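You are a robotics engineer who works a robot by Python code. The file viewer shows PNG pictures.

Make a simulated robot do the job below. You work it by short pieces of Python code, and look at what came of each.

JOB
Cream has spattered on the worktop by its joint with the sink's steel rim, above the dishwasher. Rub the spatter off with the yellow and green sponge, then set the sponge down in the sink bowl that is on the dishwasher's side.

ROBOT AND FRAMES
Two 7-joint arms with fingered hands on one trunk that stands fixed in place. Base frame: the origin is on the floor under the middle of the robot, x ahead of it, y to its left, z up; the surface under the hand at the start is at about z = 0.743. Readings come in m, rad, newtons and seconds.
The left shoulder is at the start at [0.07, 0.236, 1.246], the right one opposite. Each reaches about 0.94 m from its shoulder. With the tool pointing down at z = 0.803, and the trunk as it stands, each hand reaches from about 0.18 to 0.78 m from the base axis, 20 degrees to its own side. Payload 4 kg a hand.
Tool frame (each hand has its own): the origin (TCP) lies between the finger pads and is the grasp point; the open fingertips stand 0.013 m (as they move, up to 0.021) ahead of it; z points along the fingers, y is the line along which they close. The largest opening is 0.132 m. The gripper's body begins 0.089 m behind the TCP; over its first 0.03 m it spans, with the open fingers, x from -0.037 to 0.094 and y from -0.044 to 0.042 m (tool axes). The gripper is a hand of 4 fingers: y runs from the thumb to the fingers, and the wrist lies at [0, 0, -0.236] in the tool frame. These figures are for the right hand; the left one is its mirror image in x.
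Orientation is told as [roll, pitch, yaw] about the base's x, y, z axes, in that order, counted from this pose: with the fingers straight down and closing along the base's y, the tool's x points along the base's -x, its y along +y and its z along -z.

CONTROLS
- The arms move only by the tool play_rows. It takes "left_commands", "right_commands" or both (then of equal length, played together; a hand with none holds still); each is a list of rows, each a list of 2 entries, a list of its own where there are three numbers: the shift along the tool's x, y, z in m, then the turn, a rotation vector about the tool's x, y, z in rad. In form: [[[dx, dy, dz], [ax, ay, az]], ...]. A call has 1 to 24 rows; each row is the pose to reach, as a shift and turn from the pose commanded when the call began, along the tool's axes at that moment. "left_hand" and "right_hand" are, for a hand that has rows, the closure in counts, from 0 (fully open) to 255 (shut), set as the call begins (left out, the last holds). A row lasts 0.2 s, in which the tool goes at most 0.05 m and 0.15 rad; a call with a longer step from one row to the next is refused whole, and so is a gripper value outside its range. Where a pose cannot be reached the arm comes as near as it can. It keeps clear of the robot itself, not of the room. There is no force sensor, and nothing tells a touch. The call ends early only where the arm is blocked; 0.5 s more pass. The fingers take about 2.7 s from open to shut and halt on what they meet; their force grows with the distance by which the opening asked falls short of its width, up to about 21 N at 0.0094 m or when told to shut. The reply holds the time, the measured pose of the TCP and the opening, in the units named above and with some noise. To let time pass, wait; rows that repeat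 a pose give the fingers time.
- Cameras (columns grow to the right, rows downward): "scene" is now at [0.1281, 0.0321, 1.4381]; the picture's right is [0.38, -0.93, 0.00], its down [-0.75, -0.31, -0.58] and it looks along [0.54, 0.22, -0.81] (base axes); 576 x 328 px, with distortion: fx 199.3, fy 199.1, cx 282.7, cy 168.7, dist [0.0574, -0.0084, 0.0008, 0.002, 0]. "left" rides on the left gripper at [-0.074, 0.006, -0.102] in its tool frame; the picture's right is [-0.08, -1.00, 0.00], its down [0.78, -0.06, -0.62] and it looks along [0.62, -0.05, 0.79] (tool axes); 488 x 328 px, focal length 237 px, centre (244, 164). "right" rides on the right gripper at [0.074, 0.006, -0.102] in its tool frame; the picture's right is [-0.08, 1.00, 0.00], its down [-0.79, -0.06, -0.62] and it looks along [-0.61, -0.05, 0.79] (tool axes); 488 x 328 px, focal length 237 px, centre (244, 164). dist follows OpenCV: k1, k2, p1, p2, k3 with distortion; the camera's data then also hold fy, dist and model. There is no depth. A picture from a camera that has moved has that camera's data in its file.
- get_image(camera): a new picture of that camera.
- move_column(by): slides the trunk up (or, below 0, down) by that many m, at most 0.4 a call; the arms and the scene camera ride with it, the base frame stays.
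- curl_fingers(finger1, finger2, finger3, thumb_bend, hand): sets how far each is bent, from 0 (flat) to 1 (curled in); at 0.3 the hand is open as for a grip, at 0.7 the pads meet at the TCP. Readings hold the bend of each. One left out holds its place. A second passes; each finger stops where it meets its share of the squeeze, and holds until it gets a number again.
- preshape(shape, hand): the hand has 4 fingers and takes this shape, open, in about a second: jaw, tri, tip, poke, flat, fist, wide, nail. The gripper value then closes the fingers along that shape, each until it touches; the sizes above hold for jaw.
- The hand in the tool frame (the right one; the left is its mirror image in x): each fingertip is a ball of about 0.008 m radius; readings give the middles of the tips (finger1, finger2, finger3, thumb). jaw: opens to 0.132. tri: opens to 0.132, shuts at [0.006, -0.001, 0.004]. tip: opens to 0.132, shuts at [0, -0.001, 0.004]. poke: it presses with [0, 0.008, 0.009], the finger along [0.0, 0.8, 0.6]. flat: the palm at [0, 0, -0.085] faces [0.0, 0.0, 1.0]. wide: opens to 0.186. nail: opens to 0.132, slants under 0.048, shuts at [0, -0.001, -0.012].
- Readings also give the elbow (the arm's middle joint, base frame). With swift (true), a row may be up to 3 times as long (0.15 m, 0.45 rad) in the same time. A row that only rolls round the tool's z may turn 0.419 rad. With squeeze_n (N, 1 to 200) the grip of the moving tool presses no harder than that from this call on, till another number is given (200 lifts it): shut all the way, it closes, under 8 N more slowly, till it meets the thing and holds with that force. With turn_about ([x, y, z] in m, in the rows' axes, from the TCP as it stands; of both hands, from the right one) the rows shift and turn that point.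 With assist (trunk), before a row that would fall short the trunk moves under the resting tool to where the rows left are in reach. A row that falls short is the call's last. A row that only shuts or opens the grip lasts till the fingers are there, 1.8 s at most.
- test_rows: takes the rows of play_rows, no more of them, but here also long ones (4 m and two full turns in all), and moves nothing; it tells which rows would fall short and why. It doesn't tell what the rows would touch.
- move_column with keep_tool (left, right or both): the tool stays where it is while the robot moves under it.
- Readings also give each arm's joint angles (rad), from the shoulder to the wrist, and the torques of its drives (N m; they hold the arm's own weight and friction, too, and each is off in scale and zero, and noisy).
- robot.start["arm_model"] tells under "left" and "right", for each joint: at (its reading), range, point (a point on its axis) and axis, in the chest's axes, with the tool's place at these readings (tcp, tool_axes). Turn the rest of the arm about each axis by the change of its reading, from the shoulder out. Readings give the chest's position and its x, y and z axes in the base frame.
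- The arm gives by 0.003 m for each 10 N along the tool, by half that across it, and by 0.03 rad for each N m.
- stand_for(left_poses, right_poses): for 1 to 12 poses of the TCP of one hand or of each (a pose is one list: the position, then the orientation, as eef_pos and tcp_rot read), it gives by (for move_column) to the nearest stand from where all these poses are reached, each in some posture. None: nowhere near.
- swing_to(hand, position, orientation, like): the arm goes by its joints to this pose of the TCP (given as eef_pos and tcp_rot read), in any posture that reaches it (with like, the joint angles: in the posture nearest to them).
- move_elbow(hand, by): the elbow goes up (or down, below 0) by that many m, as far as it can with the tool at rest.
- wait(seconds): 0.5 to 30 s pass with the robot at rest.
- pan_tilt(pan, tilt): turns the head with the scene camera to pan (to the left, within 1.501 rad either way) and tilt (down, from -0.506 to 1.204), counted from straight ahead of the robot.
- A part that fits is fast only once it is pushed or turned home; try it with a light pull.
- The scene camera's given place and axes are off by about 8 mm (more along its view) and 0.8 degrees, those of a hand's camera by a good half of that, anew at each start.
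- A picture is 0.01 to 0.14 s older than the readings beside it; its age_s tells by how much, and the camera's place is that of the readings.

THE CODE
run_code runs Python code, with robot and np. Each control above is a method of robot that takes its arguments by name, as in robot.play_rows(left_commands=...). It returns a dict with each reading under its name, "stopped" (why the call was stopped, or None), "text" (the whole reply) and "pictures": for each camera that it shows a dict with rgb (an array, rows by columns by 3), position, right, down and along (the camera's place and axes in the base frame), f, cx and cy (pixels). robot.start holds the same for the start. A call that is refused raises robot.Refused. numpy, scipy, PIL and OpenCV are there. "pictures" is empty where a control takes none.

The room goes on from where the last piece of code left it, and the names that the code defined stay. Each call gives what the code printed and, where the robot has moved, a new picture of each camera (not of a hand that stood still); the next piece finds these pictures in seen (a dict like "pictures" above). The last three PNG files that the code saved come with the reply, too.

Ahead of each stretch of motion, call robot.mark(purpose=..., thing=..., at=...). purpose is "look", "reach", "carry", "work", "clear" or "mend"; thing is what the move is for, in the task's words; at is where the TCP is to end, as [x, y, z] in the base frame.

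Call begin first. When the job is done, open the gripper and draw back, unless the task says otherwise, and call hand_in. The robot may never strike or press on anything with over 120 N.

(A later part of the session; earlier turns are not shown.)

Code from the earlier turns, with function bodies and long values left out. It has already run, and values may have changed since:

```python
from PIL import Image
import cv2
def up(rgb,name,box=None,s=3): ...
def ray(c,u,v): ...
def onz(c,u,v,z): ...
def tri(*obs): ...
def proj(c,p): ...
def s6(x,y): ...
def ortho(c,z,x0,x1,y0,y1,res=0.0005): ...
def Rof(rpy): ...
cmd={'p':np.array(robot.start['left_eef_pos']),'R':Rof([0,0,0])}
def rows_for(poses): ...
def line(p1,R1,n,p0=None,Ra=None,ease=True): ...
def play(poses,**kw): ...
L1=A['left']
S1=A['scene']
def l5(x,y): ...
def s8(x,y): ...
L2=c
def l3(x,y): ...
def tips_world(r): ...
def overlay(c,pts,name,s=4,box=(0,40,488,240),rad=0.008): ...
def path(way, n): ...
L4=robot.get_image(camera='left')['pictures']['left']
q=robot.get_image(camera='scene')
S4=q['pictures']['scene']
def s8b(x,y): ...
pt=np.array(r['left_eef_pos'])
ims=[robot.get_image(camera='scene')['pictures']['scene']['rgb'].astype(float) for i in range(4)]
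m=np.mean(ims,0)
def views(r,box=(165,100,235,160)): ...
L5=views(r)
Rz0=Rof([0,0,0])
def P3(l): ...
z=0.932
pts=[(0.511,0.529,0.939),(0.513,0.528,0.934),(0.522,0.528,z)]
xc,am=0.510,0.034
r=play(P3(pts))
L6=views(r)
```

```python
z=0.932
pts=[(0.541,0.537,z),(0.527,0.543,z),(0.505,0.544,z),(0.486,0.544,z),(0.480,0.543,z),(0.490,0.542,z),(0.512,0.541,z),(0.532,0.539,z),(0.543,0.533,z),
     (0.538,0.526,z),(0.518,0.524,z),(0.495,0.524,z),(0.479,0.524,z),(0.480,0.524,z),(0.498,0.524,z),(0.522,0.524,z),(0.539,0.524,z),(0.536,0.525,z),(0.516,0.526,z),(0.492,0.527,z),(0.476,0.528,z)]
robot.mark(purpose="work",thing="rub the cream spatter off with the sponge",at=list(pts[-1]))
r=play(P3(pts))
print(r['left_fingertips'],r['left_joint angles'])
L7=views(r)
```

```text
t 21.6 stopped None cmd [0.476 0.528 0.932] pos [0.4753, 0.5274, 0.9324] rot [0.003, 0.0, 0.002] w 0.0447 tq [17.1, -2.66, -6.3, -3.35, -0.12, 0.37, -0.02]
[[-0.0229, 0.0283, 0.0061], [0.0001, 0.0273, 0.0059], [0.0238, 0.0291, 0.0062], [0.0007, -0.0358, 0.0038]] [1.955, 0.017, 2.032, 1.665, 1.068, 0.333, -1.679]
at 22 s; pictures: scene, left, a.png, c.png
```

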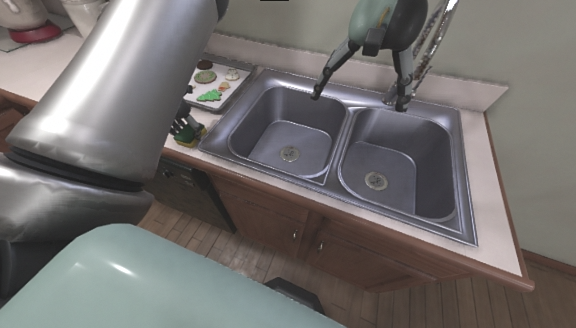

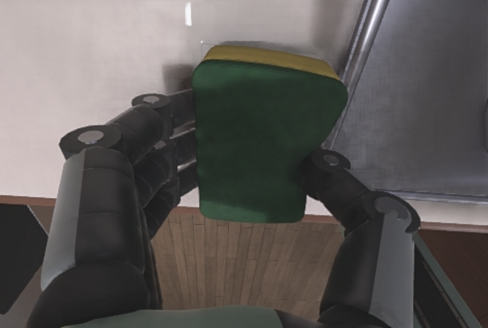

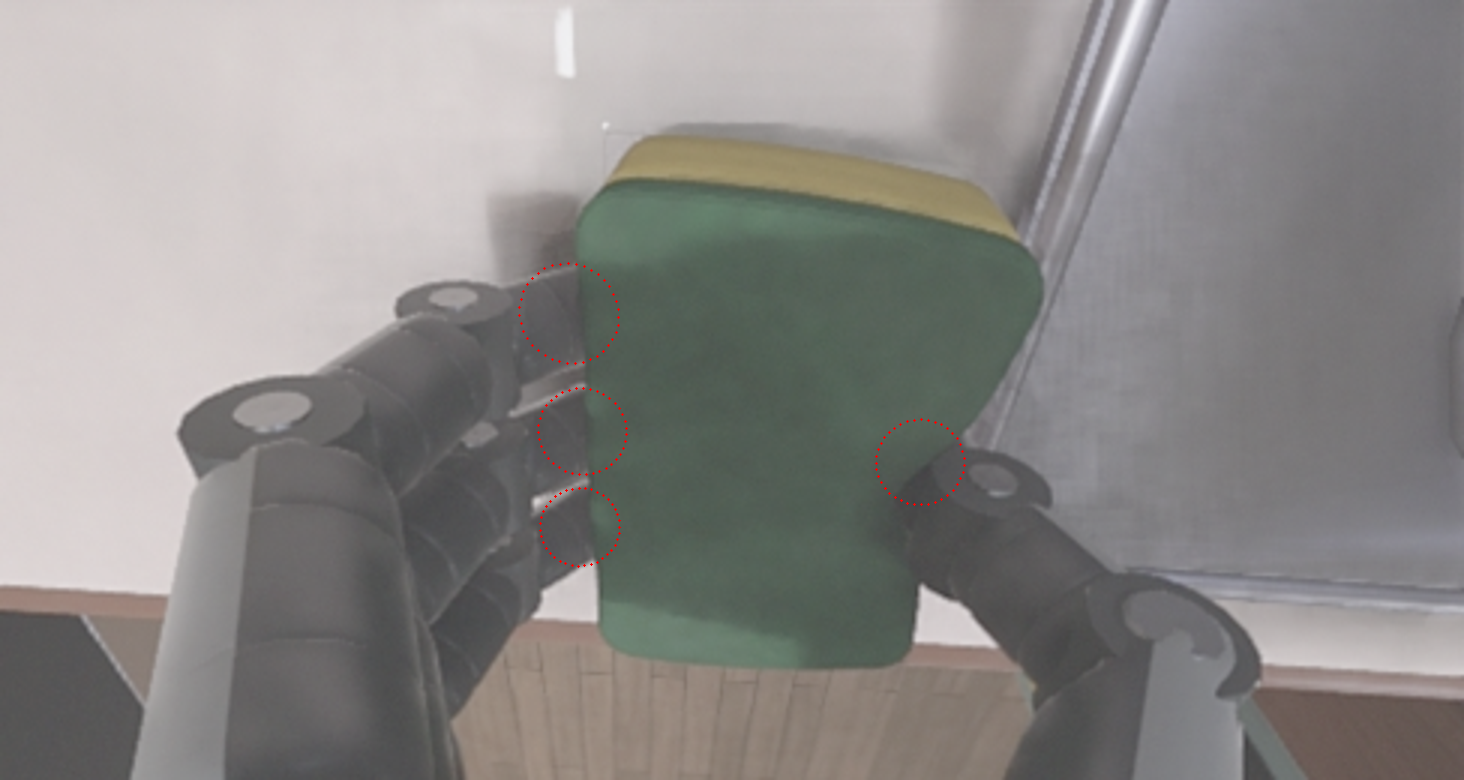

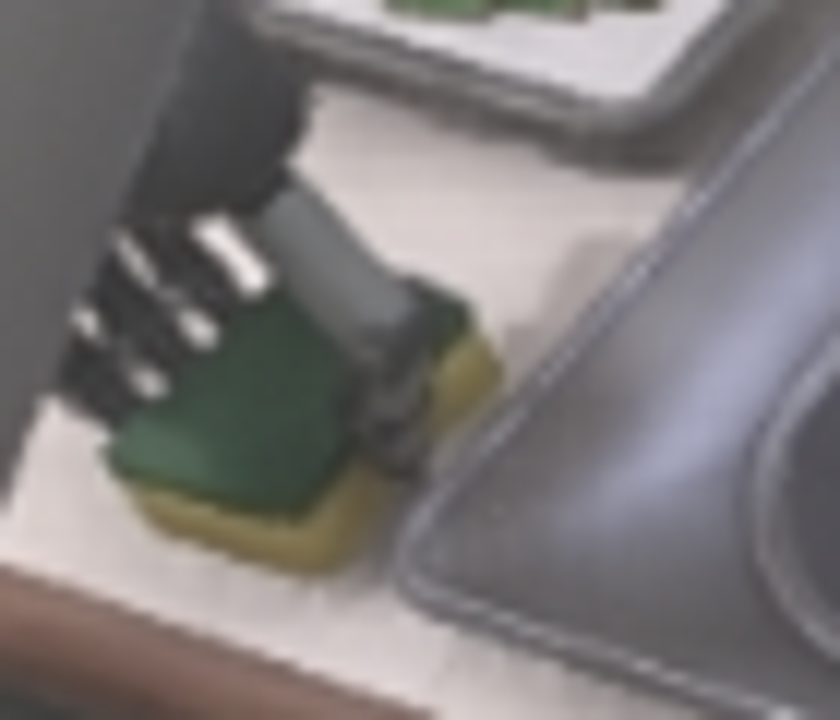

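```python
def avg(cam,n=6):
    cs=[robot.get_image(camera=cam)['pictures'][cam] for i in range(n)]
    c=dict(cs[-1]); c['rgb']=np.mean([k['rgb'].astype(float) for k in cs],0).astype(np.uint8)
    for k in ('position','right','down','along'): c[k]=np.mean([q[k] for q in cs],0)
    return c
def stretch(im,lo,hi): return np.clip((im.astype(float)-lo)/(hi-lo)*255,0,255).astype(np.uint8)
L7=avg('left')
print(onz(L7,188,3,0.911),onz(L7,188,25,0.911),onz(L7,201.5,41.5,0.911))
up(stretch(L7['rgb'],90,210),'a.png',(120,0,380,110),5)
up(stretch(L6['rgb'],90,210),'b.png',(120,0,380,110),5)
print(L7['rgb'][14,182:195])
```

```text
[0.53890342 0.55672831 0.911     ] [0.53036785 0.55727997 0.911     ] [0.52391021 0.55123811 0.911     ]
[[211 201 200]
 [209 199 198]
 [212 203 204]
 [236 231 232]
 [249 248 249]
 [251 251 252]
 [251 251 253]
 [252 252 253]
 [247 245 246]
 [202 197 197]
 [194 186 185]
 [196 189 187]
 [196 188 186]]
at 22 s; pictures: a.png, b.png
```

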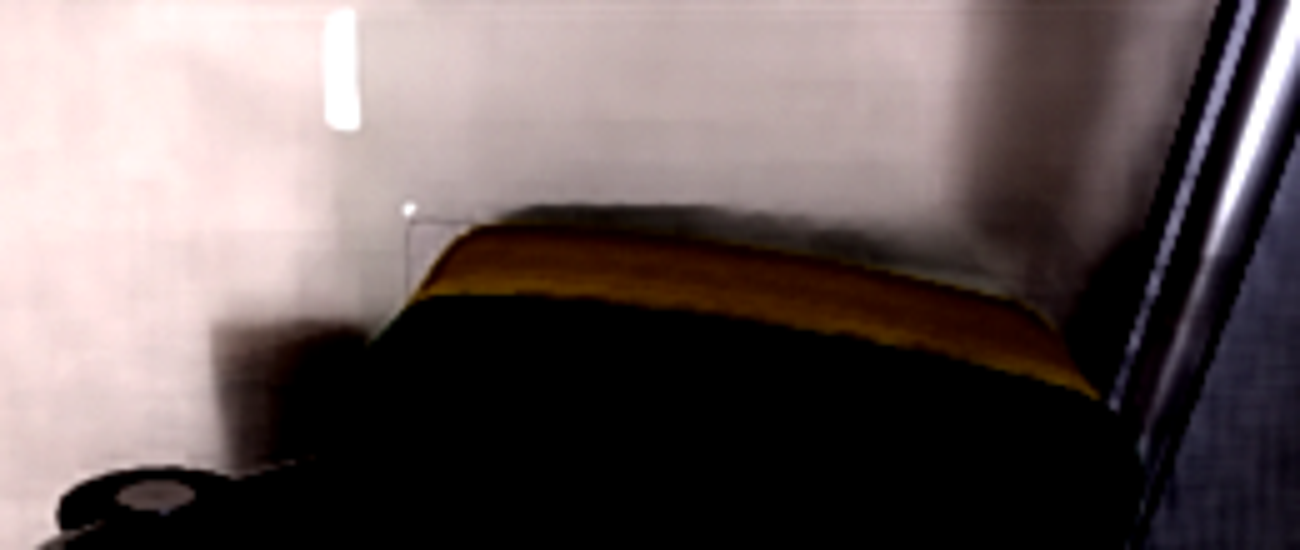

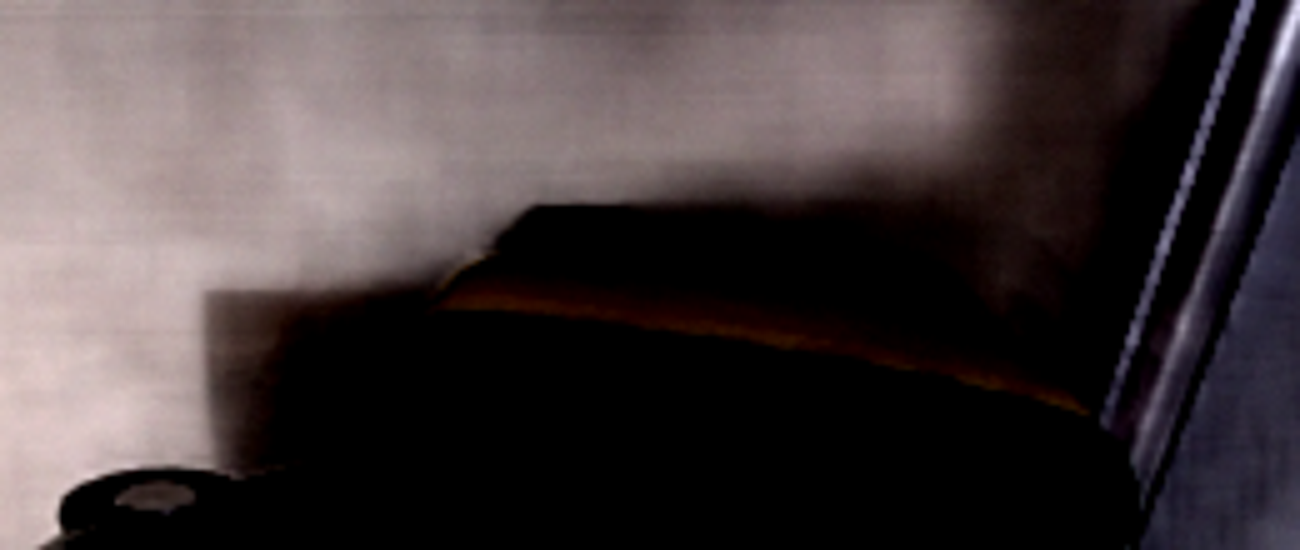

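```python
def avgf(cam,n=10):
    cs=[robot.get_image(camera=cam)['pictures'][cam] for i in range(n)]
    c=dict(cs[-1]); c['f32']=np.mean([k['rgb'].astype(np.float32) for k in cs],0); c['rgb']=c['f32'].round().astype(np.uint8)
    for k in ('position','right','down','along'): c[k]=np.mean([q[k] for q in cs],0)
    return c
def chroma(c,sig=1.0):
    f=c.get('f32',c['rgb'].astype(np.float32)); f=cv2.GaussianBlur(f,(0,0),sig) if sig else f
    return (f[...,0]+f[...,2]-2*f[...,1])/(f.mean(-1)+1)
def cmap(ch,lo,hi): return cv2.applyColorMap(stretch(ch,lo,hi),cv2.COLORMAP_TURBO)[...,::-1].copy()
L7=avgf('left'); S7=avgf('scene')
print('ref L1 cream/worktop',chroma(L1)[122,342],chroma(L1)[90,300],chroma(L1)[70,385])
print(np.round(chroma(L7)[15,130:330:10],3))
up(np.vstack([cmap(chroma(L7),-.05,.08)[:230],cmap(chroma(L6,1.5),-.05,.08)[:260]]),'a.png',None,2)
up(np.hstack([cmap(chroma(S7,0),-.05,.08)[100:160,165:235],cmap(chroma(S1,0.6),-.05,.08)[100:160,165:235]]),'b.png',None,10)
```

```text
ref L1 cream/worktop -0.015794104 0.043229096 0.051425043
[0.05  0.044 0.044 0.057 0.051 0.049 0.012 0.041 0.048 0.044 0.046 0.046
 0.05  0.051 0.047 0.048 0.051 0.053 0.063 0.062]
at 22 s; pictures: a.png, b.png
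```

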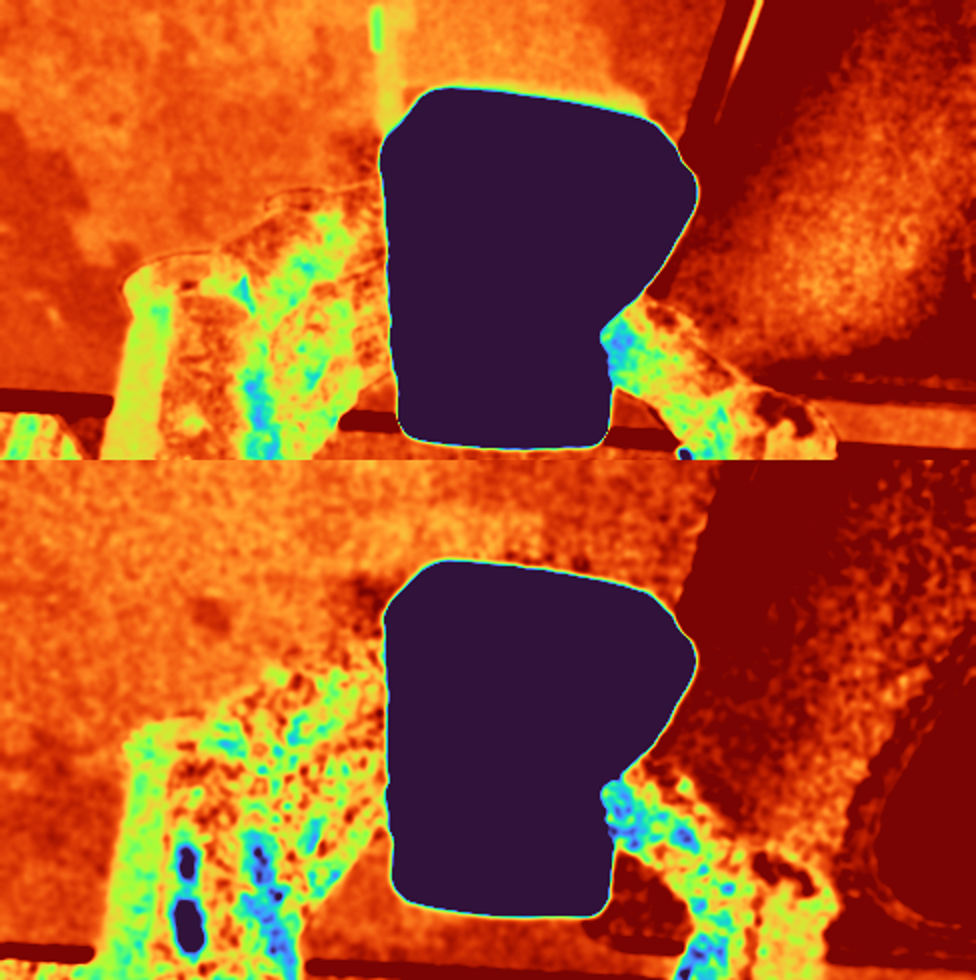

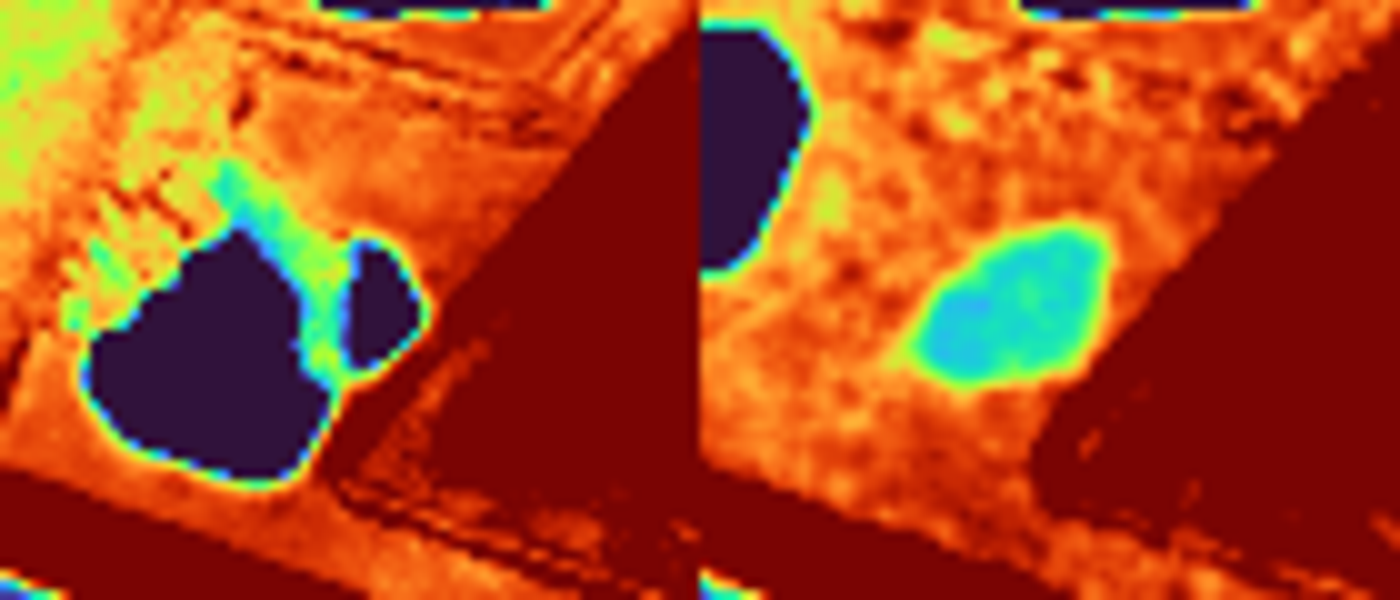

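```python
z=0.9315
pts=[(0.480,0.540,z),(0.494,0.550,z)]
xc,am=0.511,0.033
for k in range(0,19):
    ph=np.radians(0+k*55)   # ends at 990 deg = near end
    pts.append((xc+am*np.sin(ph),0.553 if k<17 else (0.548 if k==17 else 0.540),z))
pts[-1]=(0.474,0.540,z)
print(np.round(pts,3)[:,0])
robot.mark(purpose="work",thing="rub the last streak of cream off with the sponge",at=list(pts[-1]))
r=play(P3(pts))
print(r['left_fingertips'])
L8=avgf('left',8)
up(np.vstack([stretch(L8['rgb'],60,230)[:230],cmap(chroma(L8),-.02,.08)[:230]]),'a.png',None,3)
```

```text
[0.48  0.494 0.511 0.538 0.542 0.52  0.49  0.478 0.494 0.525 0.543 0.534
 0.505 0.481 0.482 0.508 0.536 0.543 0.522 0.492 0.474]
t 26.2 stopped None cmd [0.474  0.54   0.9315] pos [0.472, 0.54, 0.9332] rot [0.004, -0.002, 0.002] w 0.0448 tq [16.75, -2.37, -5.9, -3.36, 0.21, 0.45, -0.06]
[[-0.0229, 0.0283, 0.0061], [0.0001, 0.0273, 0.0059], [0.0232, 0.0279, 0.0056], [0.0007, -0.0358, 0.0038]]
at 26 s; pictures: scene, left, a.png
```

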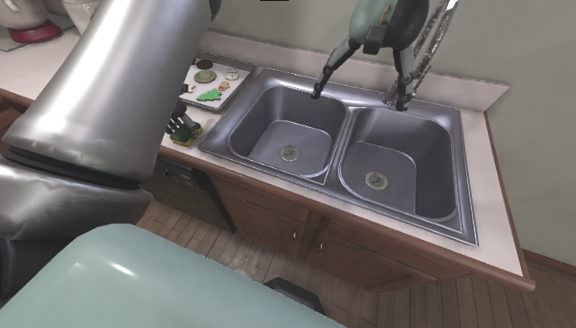

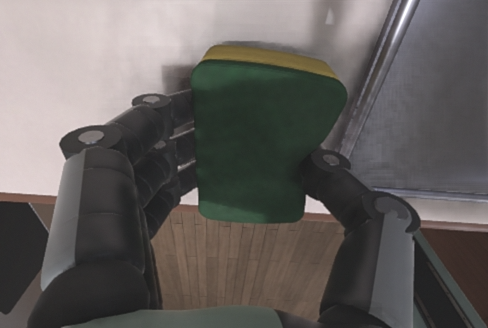

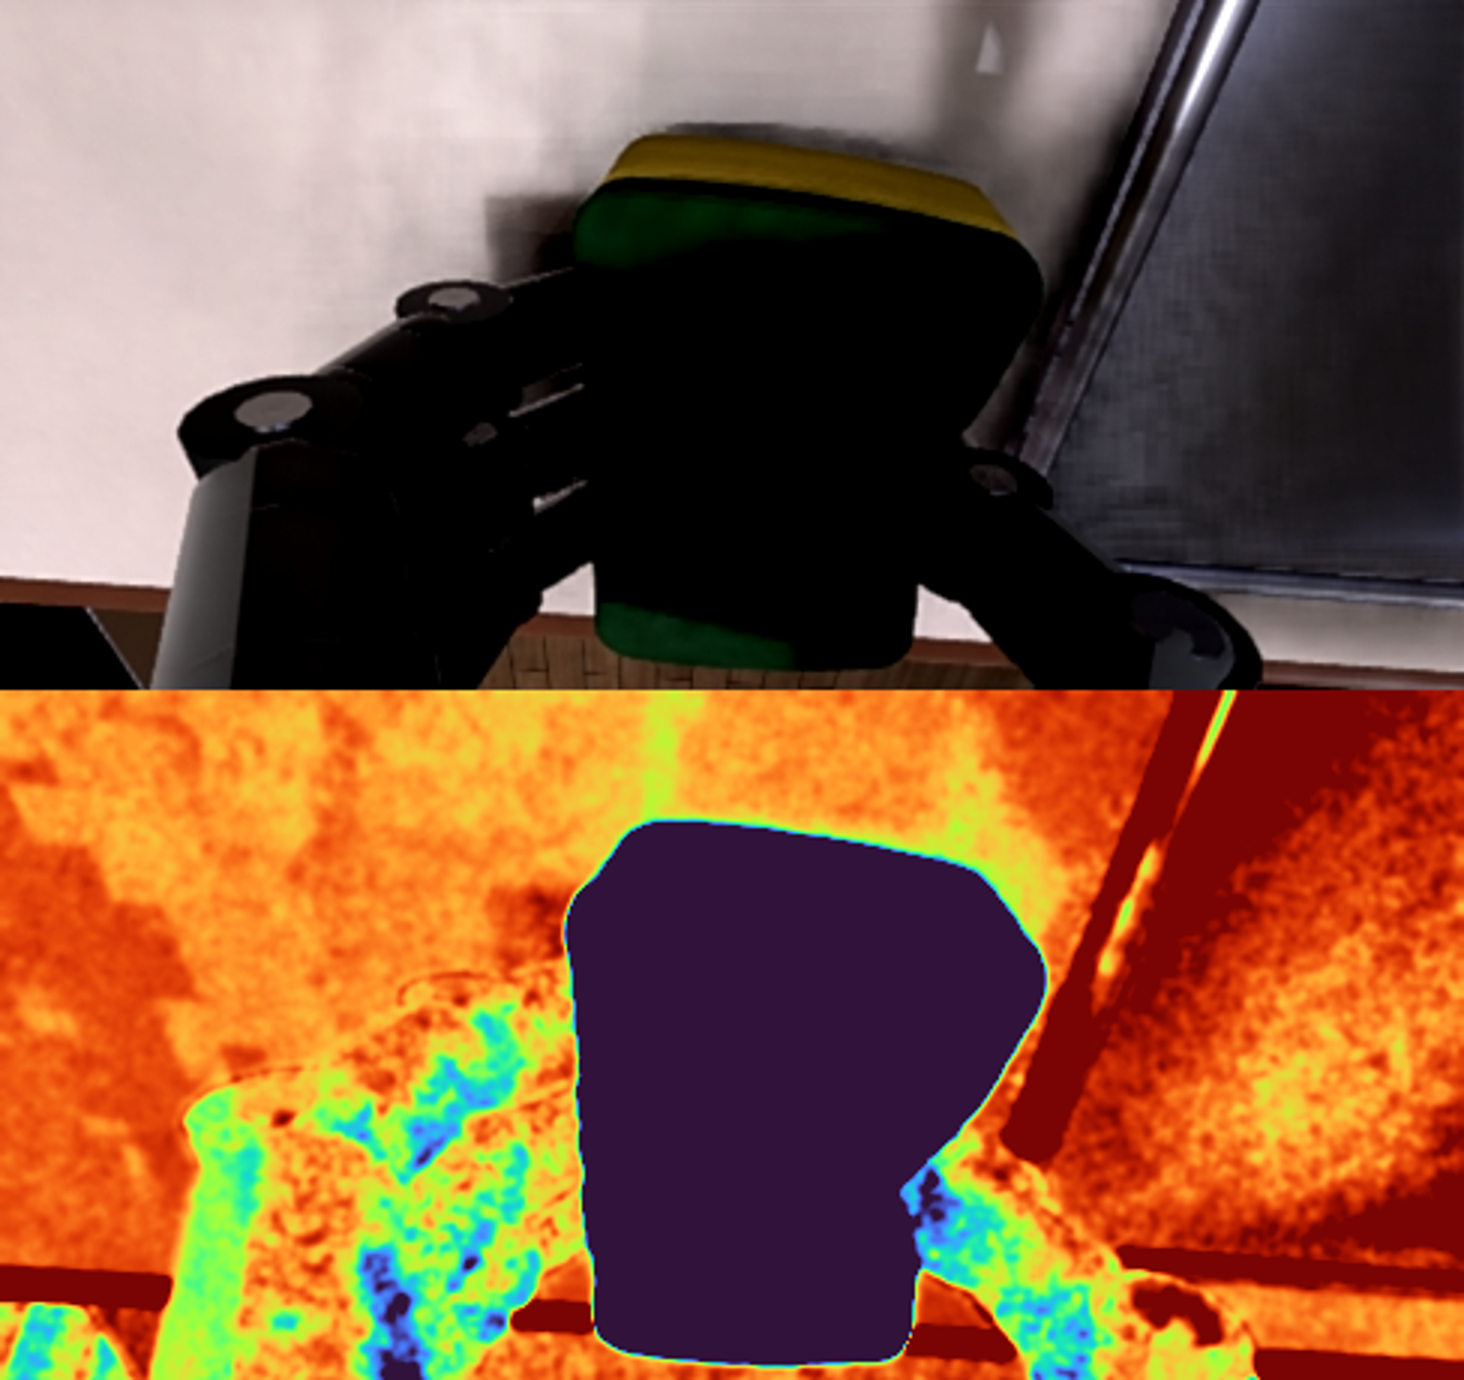

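```python
def orth2(c,img,z=0.911,box=(0.44,0.60,0.46,0.62),res=0.0004):
    d=dict(c); d['rgb']=img; return ortho(d,z,*box,res)
rowsI=[]
for c,sg in ((L1,1.2),(L7,1),(L8,1)):
    rowsI.append(np.vstack([orth2(c,stretch(c['rgb'],90,230)),orth2(c,cmap(chroma(c,sg),-.02,.08))]))
Image.fromarray(np.hstack(rowsI)).save('a.png')
rowsI=[]
for c,sg in ((L2,1.5),(L5,1.5),(L6,1.5)):
    rowsI.append(np.vstack([orth2(c,stretch(c['rgb'],90,230)),orth2(c,cmap(chroma(c,sg),-.02,.08))]))
Image.fromarray(np.hstack(rowsI)).save('b.png')
np.set_printoptions(linewidth=200)
print(L8['f32'][8:30,196:250:3].mean(0).round(1).T)
print(L7['f32'][28:36,170:224:3].mean(0).round(1).T)
```

```text
[[204.6 204.7 202.9 201.4 199.2 197.5 191.1 186.3 185.2 185.3 185.3 185.6 185.1 184.2 183.3 182.1 181.2 181.1]
 [193.7 194.1 192.4 191.2 189.1 187.4 181.9 177.8 176.9 177.1 176.5 176.6 175.9 174.9 174.1 172.9 172.1 171.8]
 [192.8 192.9 191.6 190.2 188.1 186.3 180.6 176.3 175.3 175.6 175.9 176.2 175.6 174.8 173.8 172.5 171.5 171.4]]
[[211.  210.5 209.5 206.8 203.4 198.9 192.2 189.2 187.  186.1 186.  185.1 184.8 183.1 182.1 178.9 177.1 176.3]
 [200.  199.6 198.3 196.  193.  188.3 183.1 181.  178.8 178.4 177.9 176.8 176.5 174.9 173.8 170.7 168.8 168.2]
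 [198.8 198.6 197.5 195.1 191.8 187.2 181.2 178.4 176.8 176.7 177.  176.5 176.3 174.9 173.6 170.4 168.5 168. ]]
at 26 s; pictures: a.png, b.png
```

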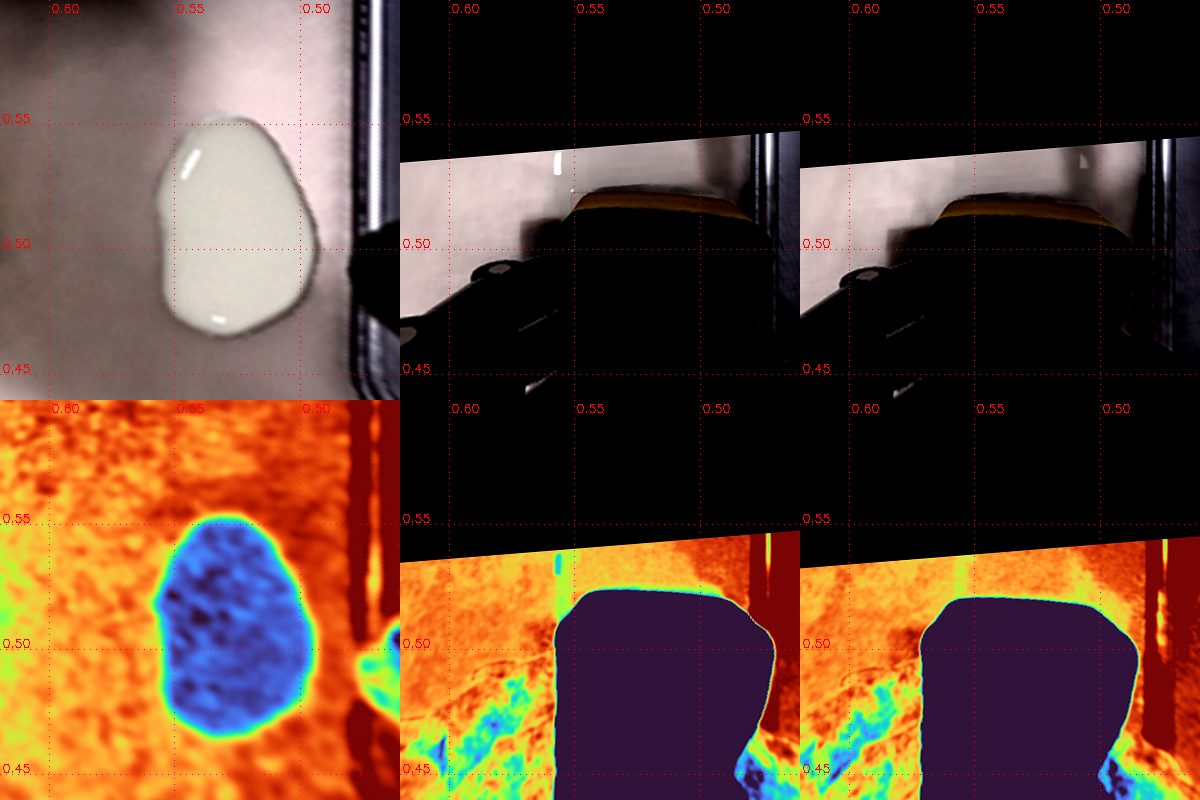

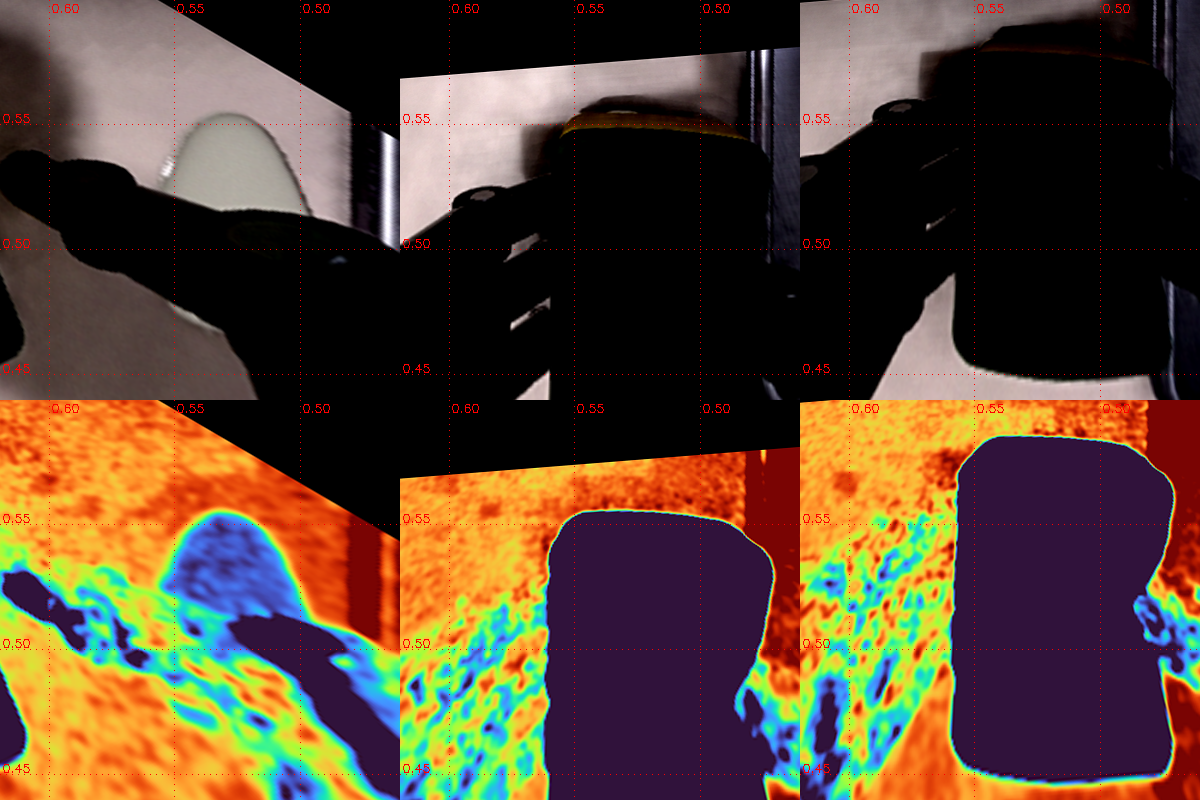

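```python
z=0.9285
xc,am=0.510,0.035
pts=[]
for k in range(1,25):
    ph=np.radians(-90+k*60)
    y=np.interp(k,[0,3,6,12,18,21,24],[0.540,0.526,0.522,0.523,0.542,0.545,0.540])
    pts.append((xc+am*np.sin(ph),y,z if k>1 else 0.930))
robot.mark(purpose="work",thing="rub the cream film off with the sponge",at=list(pts[-1]))
r=play(P3(pts),left_hand=178)
print(r['left_fingertips'])
L9=avgf('left',8)
up(np.vstack([stretch(L9['rgb'],40,230)[:230],cmap(chroma(L9),-.02,.08)[:230]]),'a.png',None,3)
def prof(c,x=0.532):
    ch=chroma(c,1.5); out=[]
    for y in np.arange(0.58,0.489,-0.005):
        u,v=proj(c,[x,y,0.911]); out.append(ch[int(round(max(v,0))),int(round(u))])
    return (np.array(out)*1000).round()
for c in (L7,L8,L9): print(prof(c))
```

```text
t 31.5 stopped None cmd [0.475  0.54   0.9285] pos [0.4759, 0.5389, 0.9303] rot [0.004, -0.002, 0.002] w 0.0414 tq [15.73, -2.37, -5.64, -2.47, 0.08, 0.78, -0.02]
[[-0.0233, 0.0258, 0.0043], [-0.0001, 0.0266, 0.0049], [0.0234, 0.0274, 0.005], [0.0012, -0.0328, 0.0042]]
[45. 44. 55. 50. 50. 31. 45. 46. 44. 48. 44. 48. 45. 46. 51. 48. 62. 59. 60.]
[46. 44. 51. 49. 48. 35. 51. 51. 49. 53. 52. 51. 52. 51. 44. 53. 65. 63. 65.]
[45. 45. 55. 47. 48. 38. 53. 52. 55. 55. 53. 56. 56. 57. 50. 52. 59. 62. 66.]
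at 31 s; pictures: scene, left, a.png
```

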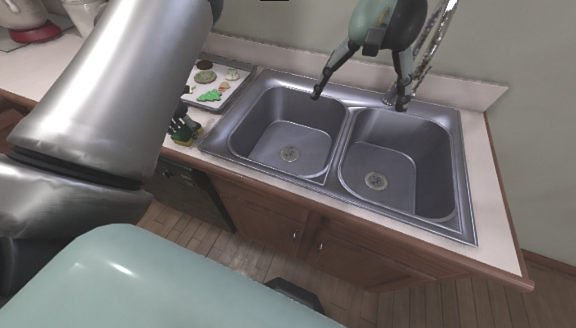

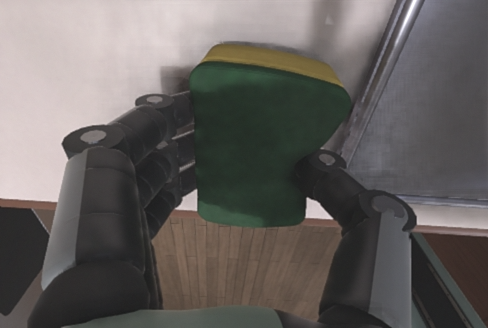

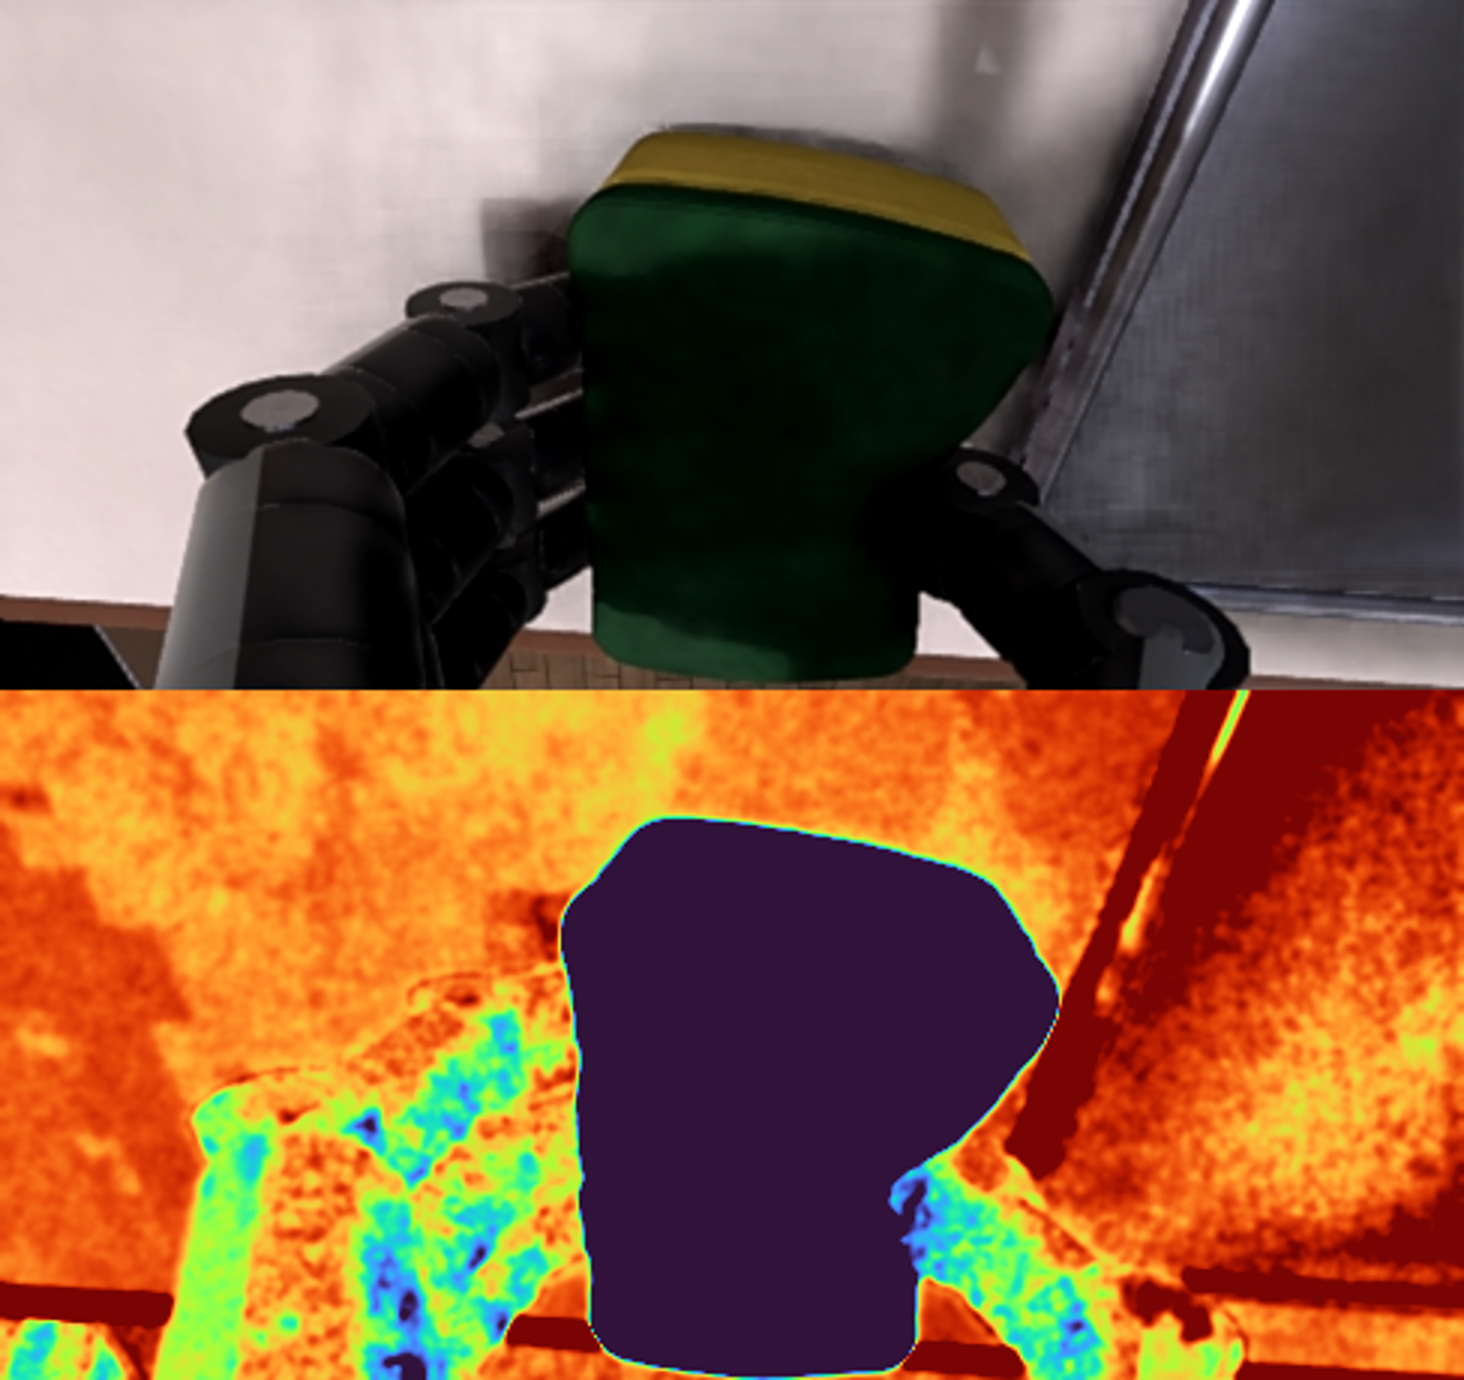

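```python
r=robot.wait(seconds=4)
L10=avgf('left',8)
for c in (L9,L10): print(prof(c))
up(np.vstack([stretch(L9['rgb'],110,220)[:70,140:400],stretch(L10['rgb'],110,220)[:70,140:400],cmap(chroma(L9),.02,.07)[:70,140:400],cmap(chroma(L10),.02,.07)[:70,140:400]]),'a.png',None,4)
print(r['time'],r['left_eef_pos'],r['left_joint torques'])
```

```text
[45. 45. 55. 47. 48. 38. 53. 52. 55. 55. 53. 56. 56. 57. 50. 52. 59. 62. 66.]
[47. 42. 56. 49. 47. 45. 53. 58. 56. 54. 56. 56. 55. 55. 52. 56. 60. 64. 66.]
35.5 [0.4755, 0.5388, 0.9304] [15.76, -1.97, -5.62, -2.41, -0.05, 0.64, -0.08]
at 35 s; pictures: scene, a.png
```

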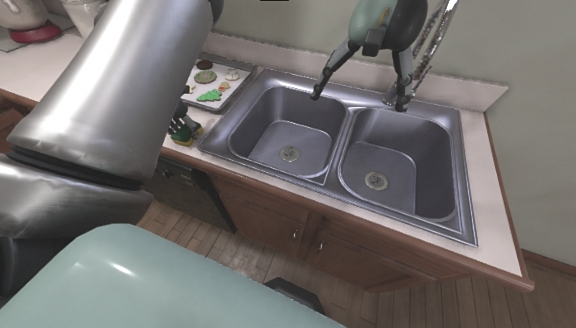

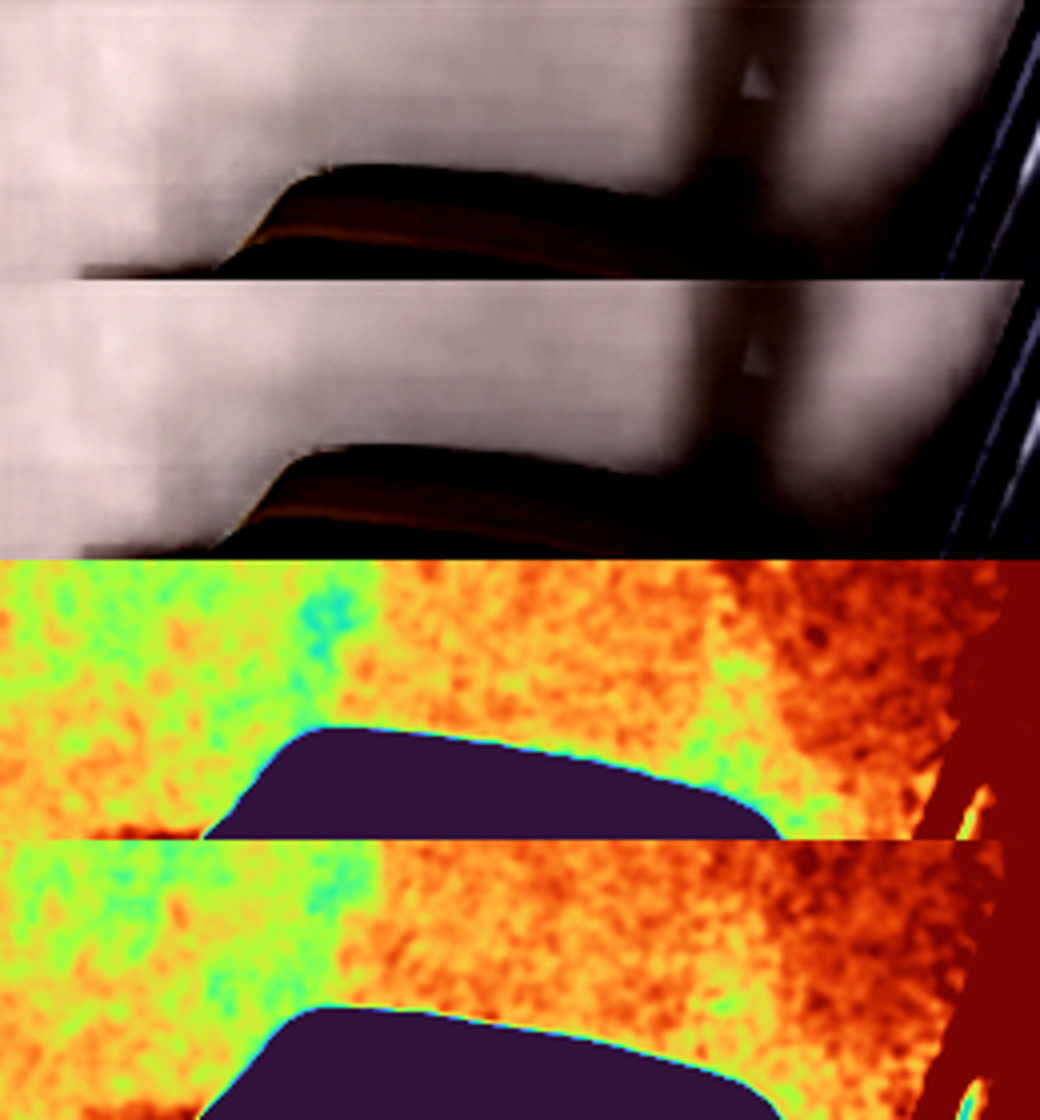

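```python
ps=path([(0,cmd['p'],0),(1.5,[0.478,0.536,0.958],0),(4,[0.498,0.475,1.025],0),(8,[0.53,0.35,1.07],0)],8)
for tgt in ([0.57,0.28],[0.60,0.30],[0.66,0.30],[0.76,0.27]):
    full=ps+line(tgt+[0.98],Rz0,4,ps[-1][0],Rz0,False)
    full+=line(tgt+[0.76],Rz0,11,full[-1][0],Rz0,False)
    print(tgt,robot.test_rows(left_commands=rows_for(full))['text'].split('\n')[0])
print(robot.stand_for(left_poses=[[0.57,0.28,0.76,0,0,0],[0.53,0.35,1.07,0,0,0]])['text'])
robot.mark(purpose="carry",thing="sponge to the sink bowl on the dishwasher's side",at=[0.53,0.35,1.07])
r=play(ps)
print(r['left_fingertips'],r['left_elbow'])
L11=avgf('left',8); S11=avgf('scene',6)
up(L11['rgb'],'a.png',None,3)
bx=(0.40,0.62,0.44,0.64)
Image.fromarray(np.vstack([np.hstack([orth2(L11,stretch(L11['rgb'],80,250),box=bx),orth2(L11,cmap(chroma(L11),-.02,.08),box=bx)]),np.hstack([orth2(S11,stretch(S11['rgb'],80,250),0.922,box=bx),orth2(S11,cmap(chroma(S11,0),-.02,.08),0.922,box=bx)])])).save('b.png')
```

```text
[0.57, 0.28] left hand would fall short: row 12 (row 12: the arm would meet the robot's body; short by 0.004 m and 0.0 rad; another posture of the arm reaches the last pose; with assist the robot looks for a place from which the rows are in reach)
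[0.6, 0.3] every row is in reach
[0.66, 0.3] every row is in reach
[0.76, 0.27] left hand would fall short: row 12, 13, 14, 15, 16, 17, 18, 19, 20, 21, 22, 23 (row 12: joint 3 at its end (1 is at the shoulder); short by 0.042 m and 0.0 rad; the last pose is in reach with the trunk moved by -0.1 m; with assist the robot looks for a place from which the rows are in reach)
by: -0.2
t 38.1 stopped None cmd [0.53 0.35 1.07] pos [0.526, 0.3488, 1.0702] rot [0.003, 0.001, 0.004] w 0.0414 tq [17.19, -0.43, -5.65, -6.87, 0.19, 0.12, -0.11]
[[-0.0226, 0.0271, 0.0061], [-0.0001, 0.0269, 0.0066], [0.0229, 0.0284, 0.0058], [0.0012, -0.0328, 0.0042]] [0.3121, 0.1507, 1.4824]
at 38 s; pictures: scene, left, a.png, b.png
```

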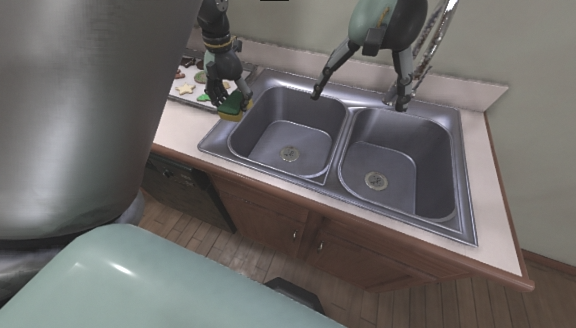

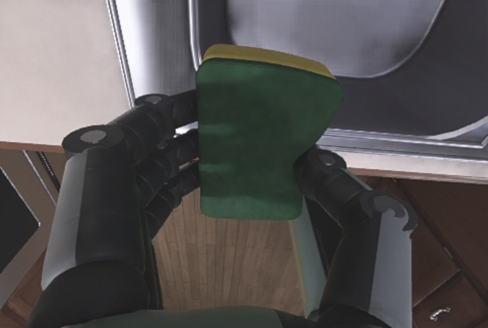

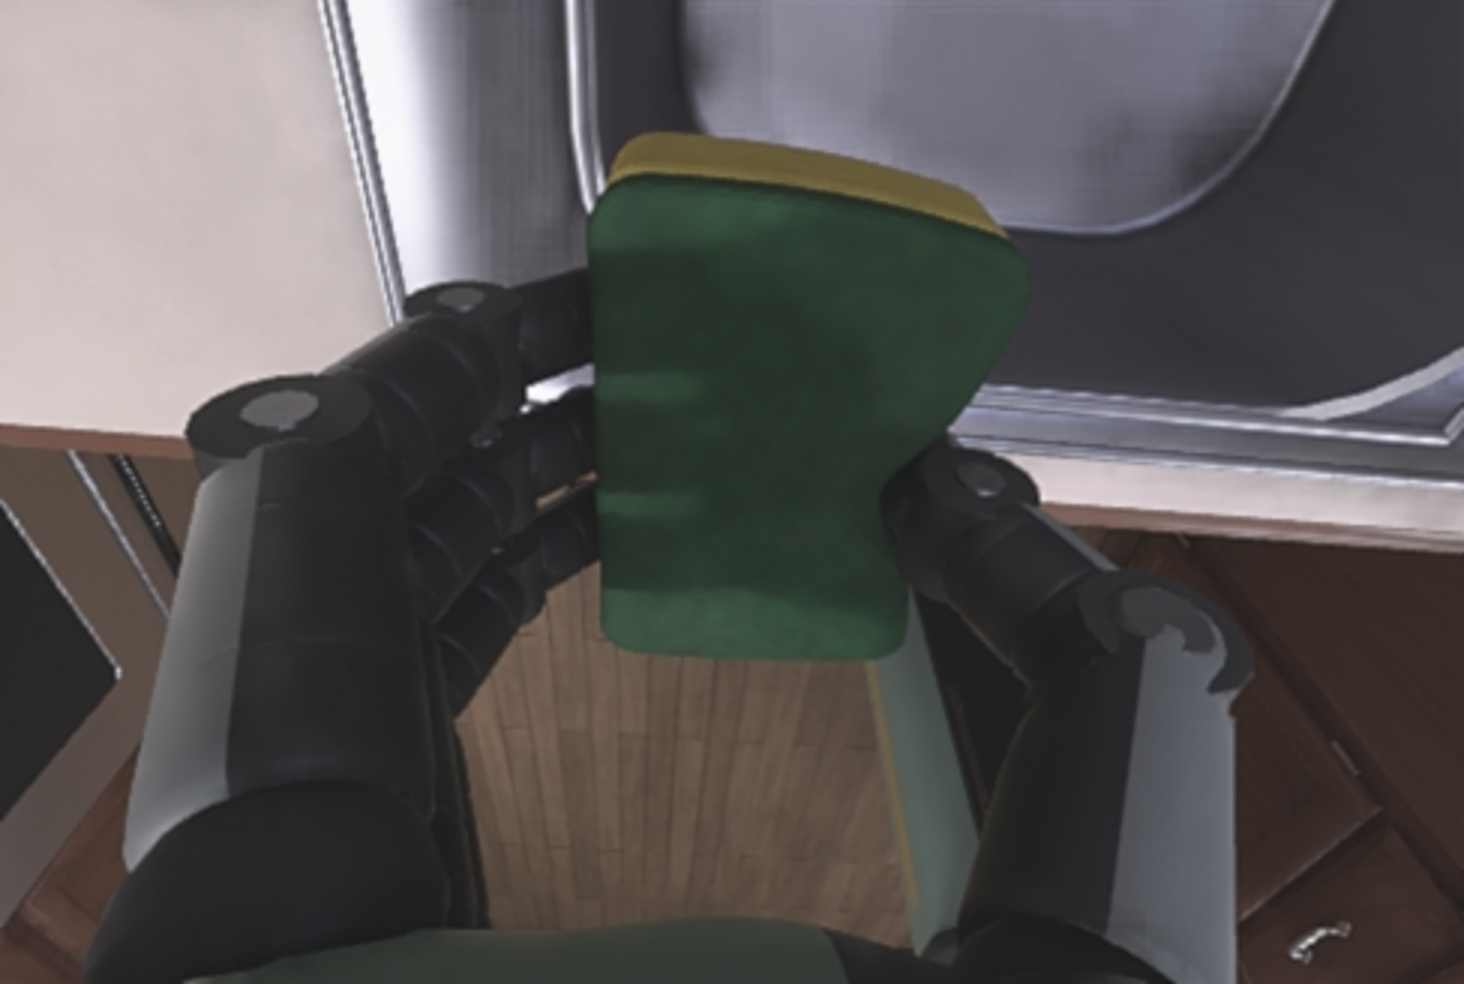

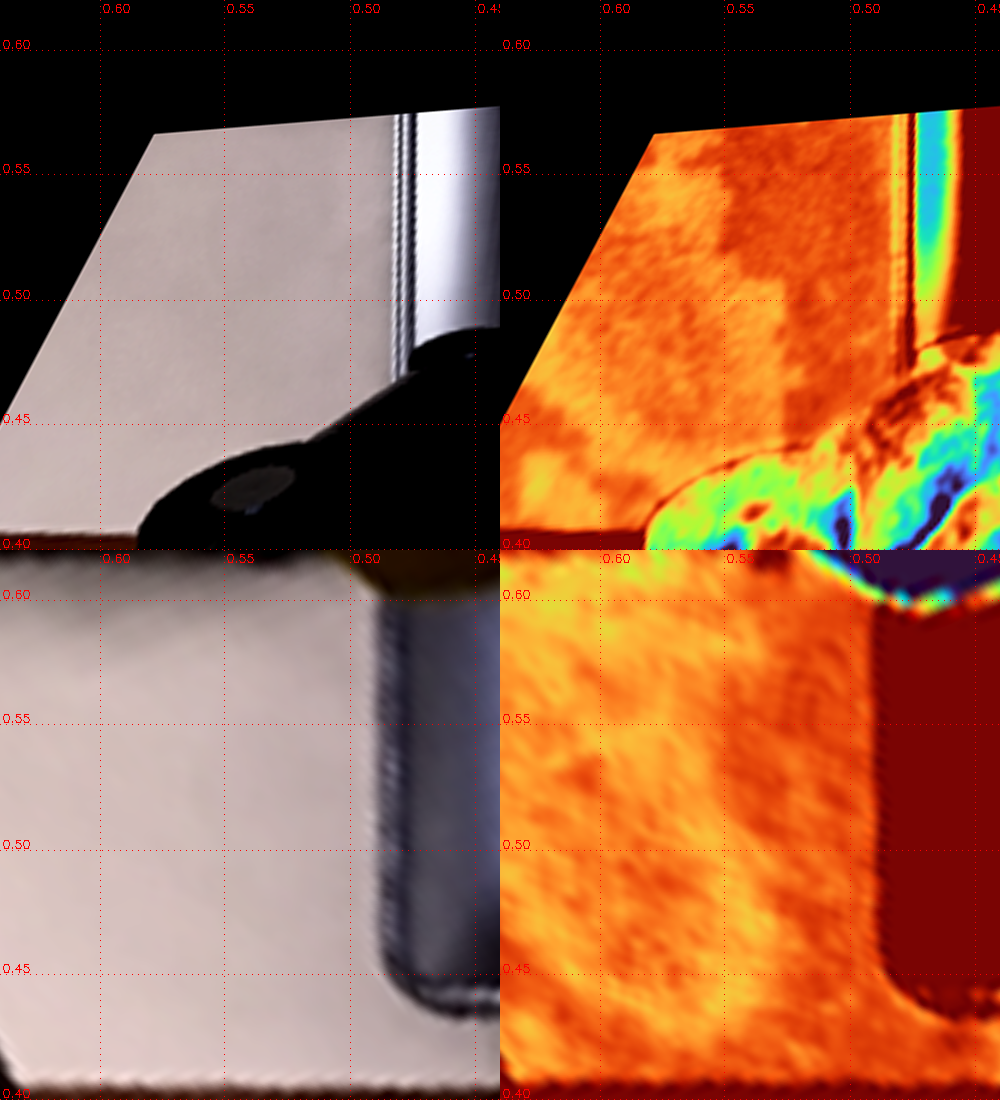

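```python
R2=avgf('right',4)
Sc=dict(S11); Sc['cx']=S11['cx']-0.8; Sc['cy']=S11['cy']-2.5
ims=[]
for z in (0.735,0.75,0.765):
    bx=(0.44,0.76,0.04,0.42)
    ims.append(np.hstack([orth2(c,stretch(c['rgb'],20,170),z,bx,0.0008) for c in (L11,R2,Sc)]))
Image.fromarray(np.vstack(ims)).save('a.png')
print(tri((Sc,870/3-.5,462/3-.5),(R2,325,101)),tri((Sc,1129/3-.5,543/3-.5),(R2,181,112)))
```

```text
(array([0.6652, 0.2158, 0.7466]), [0.0002, 0.0002]) (array([ 0.671 , -0.1555,  0.7384]), [0.001, 0.001])
at 38 s; pictures: a.png
```

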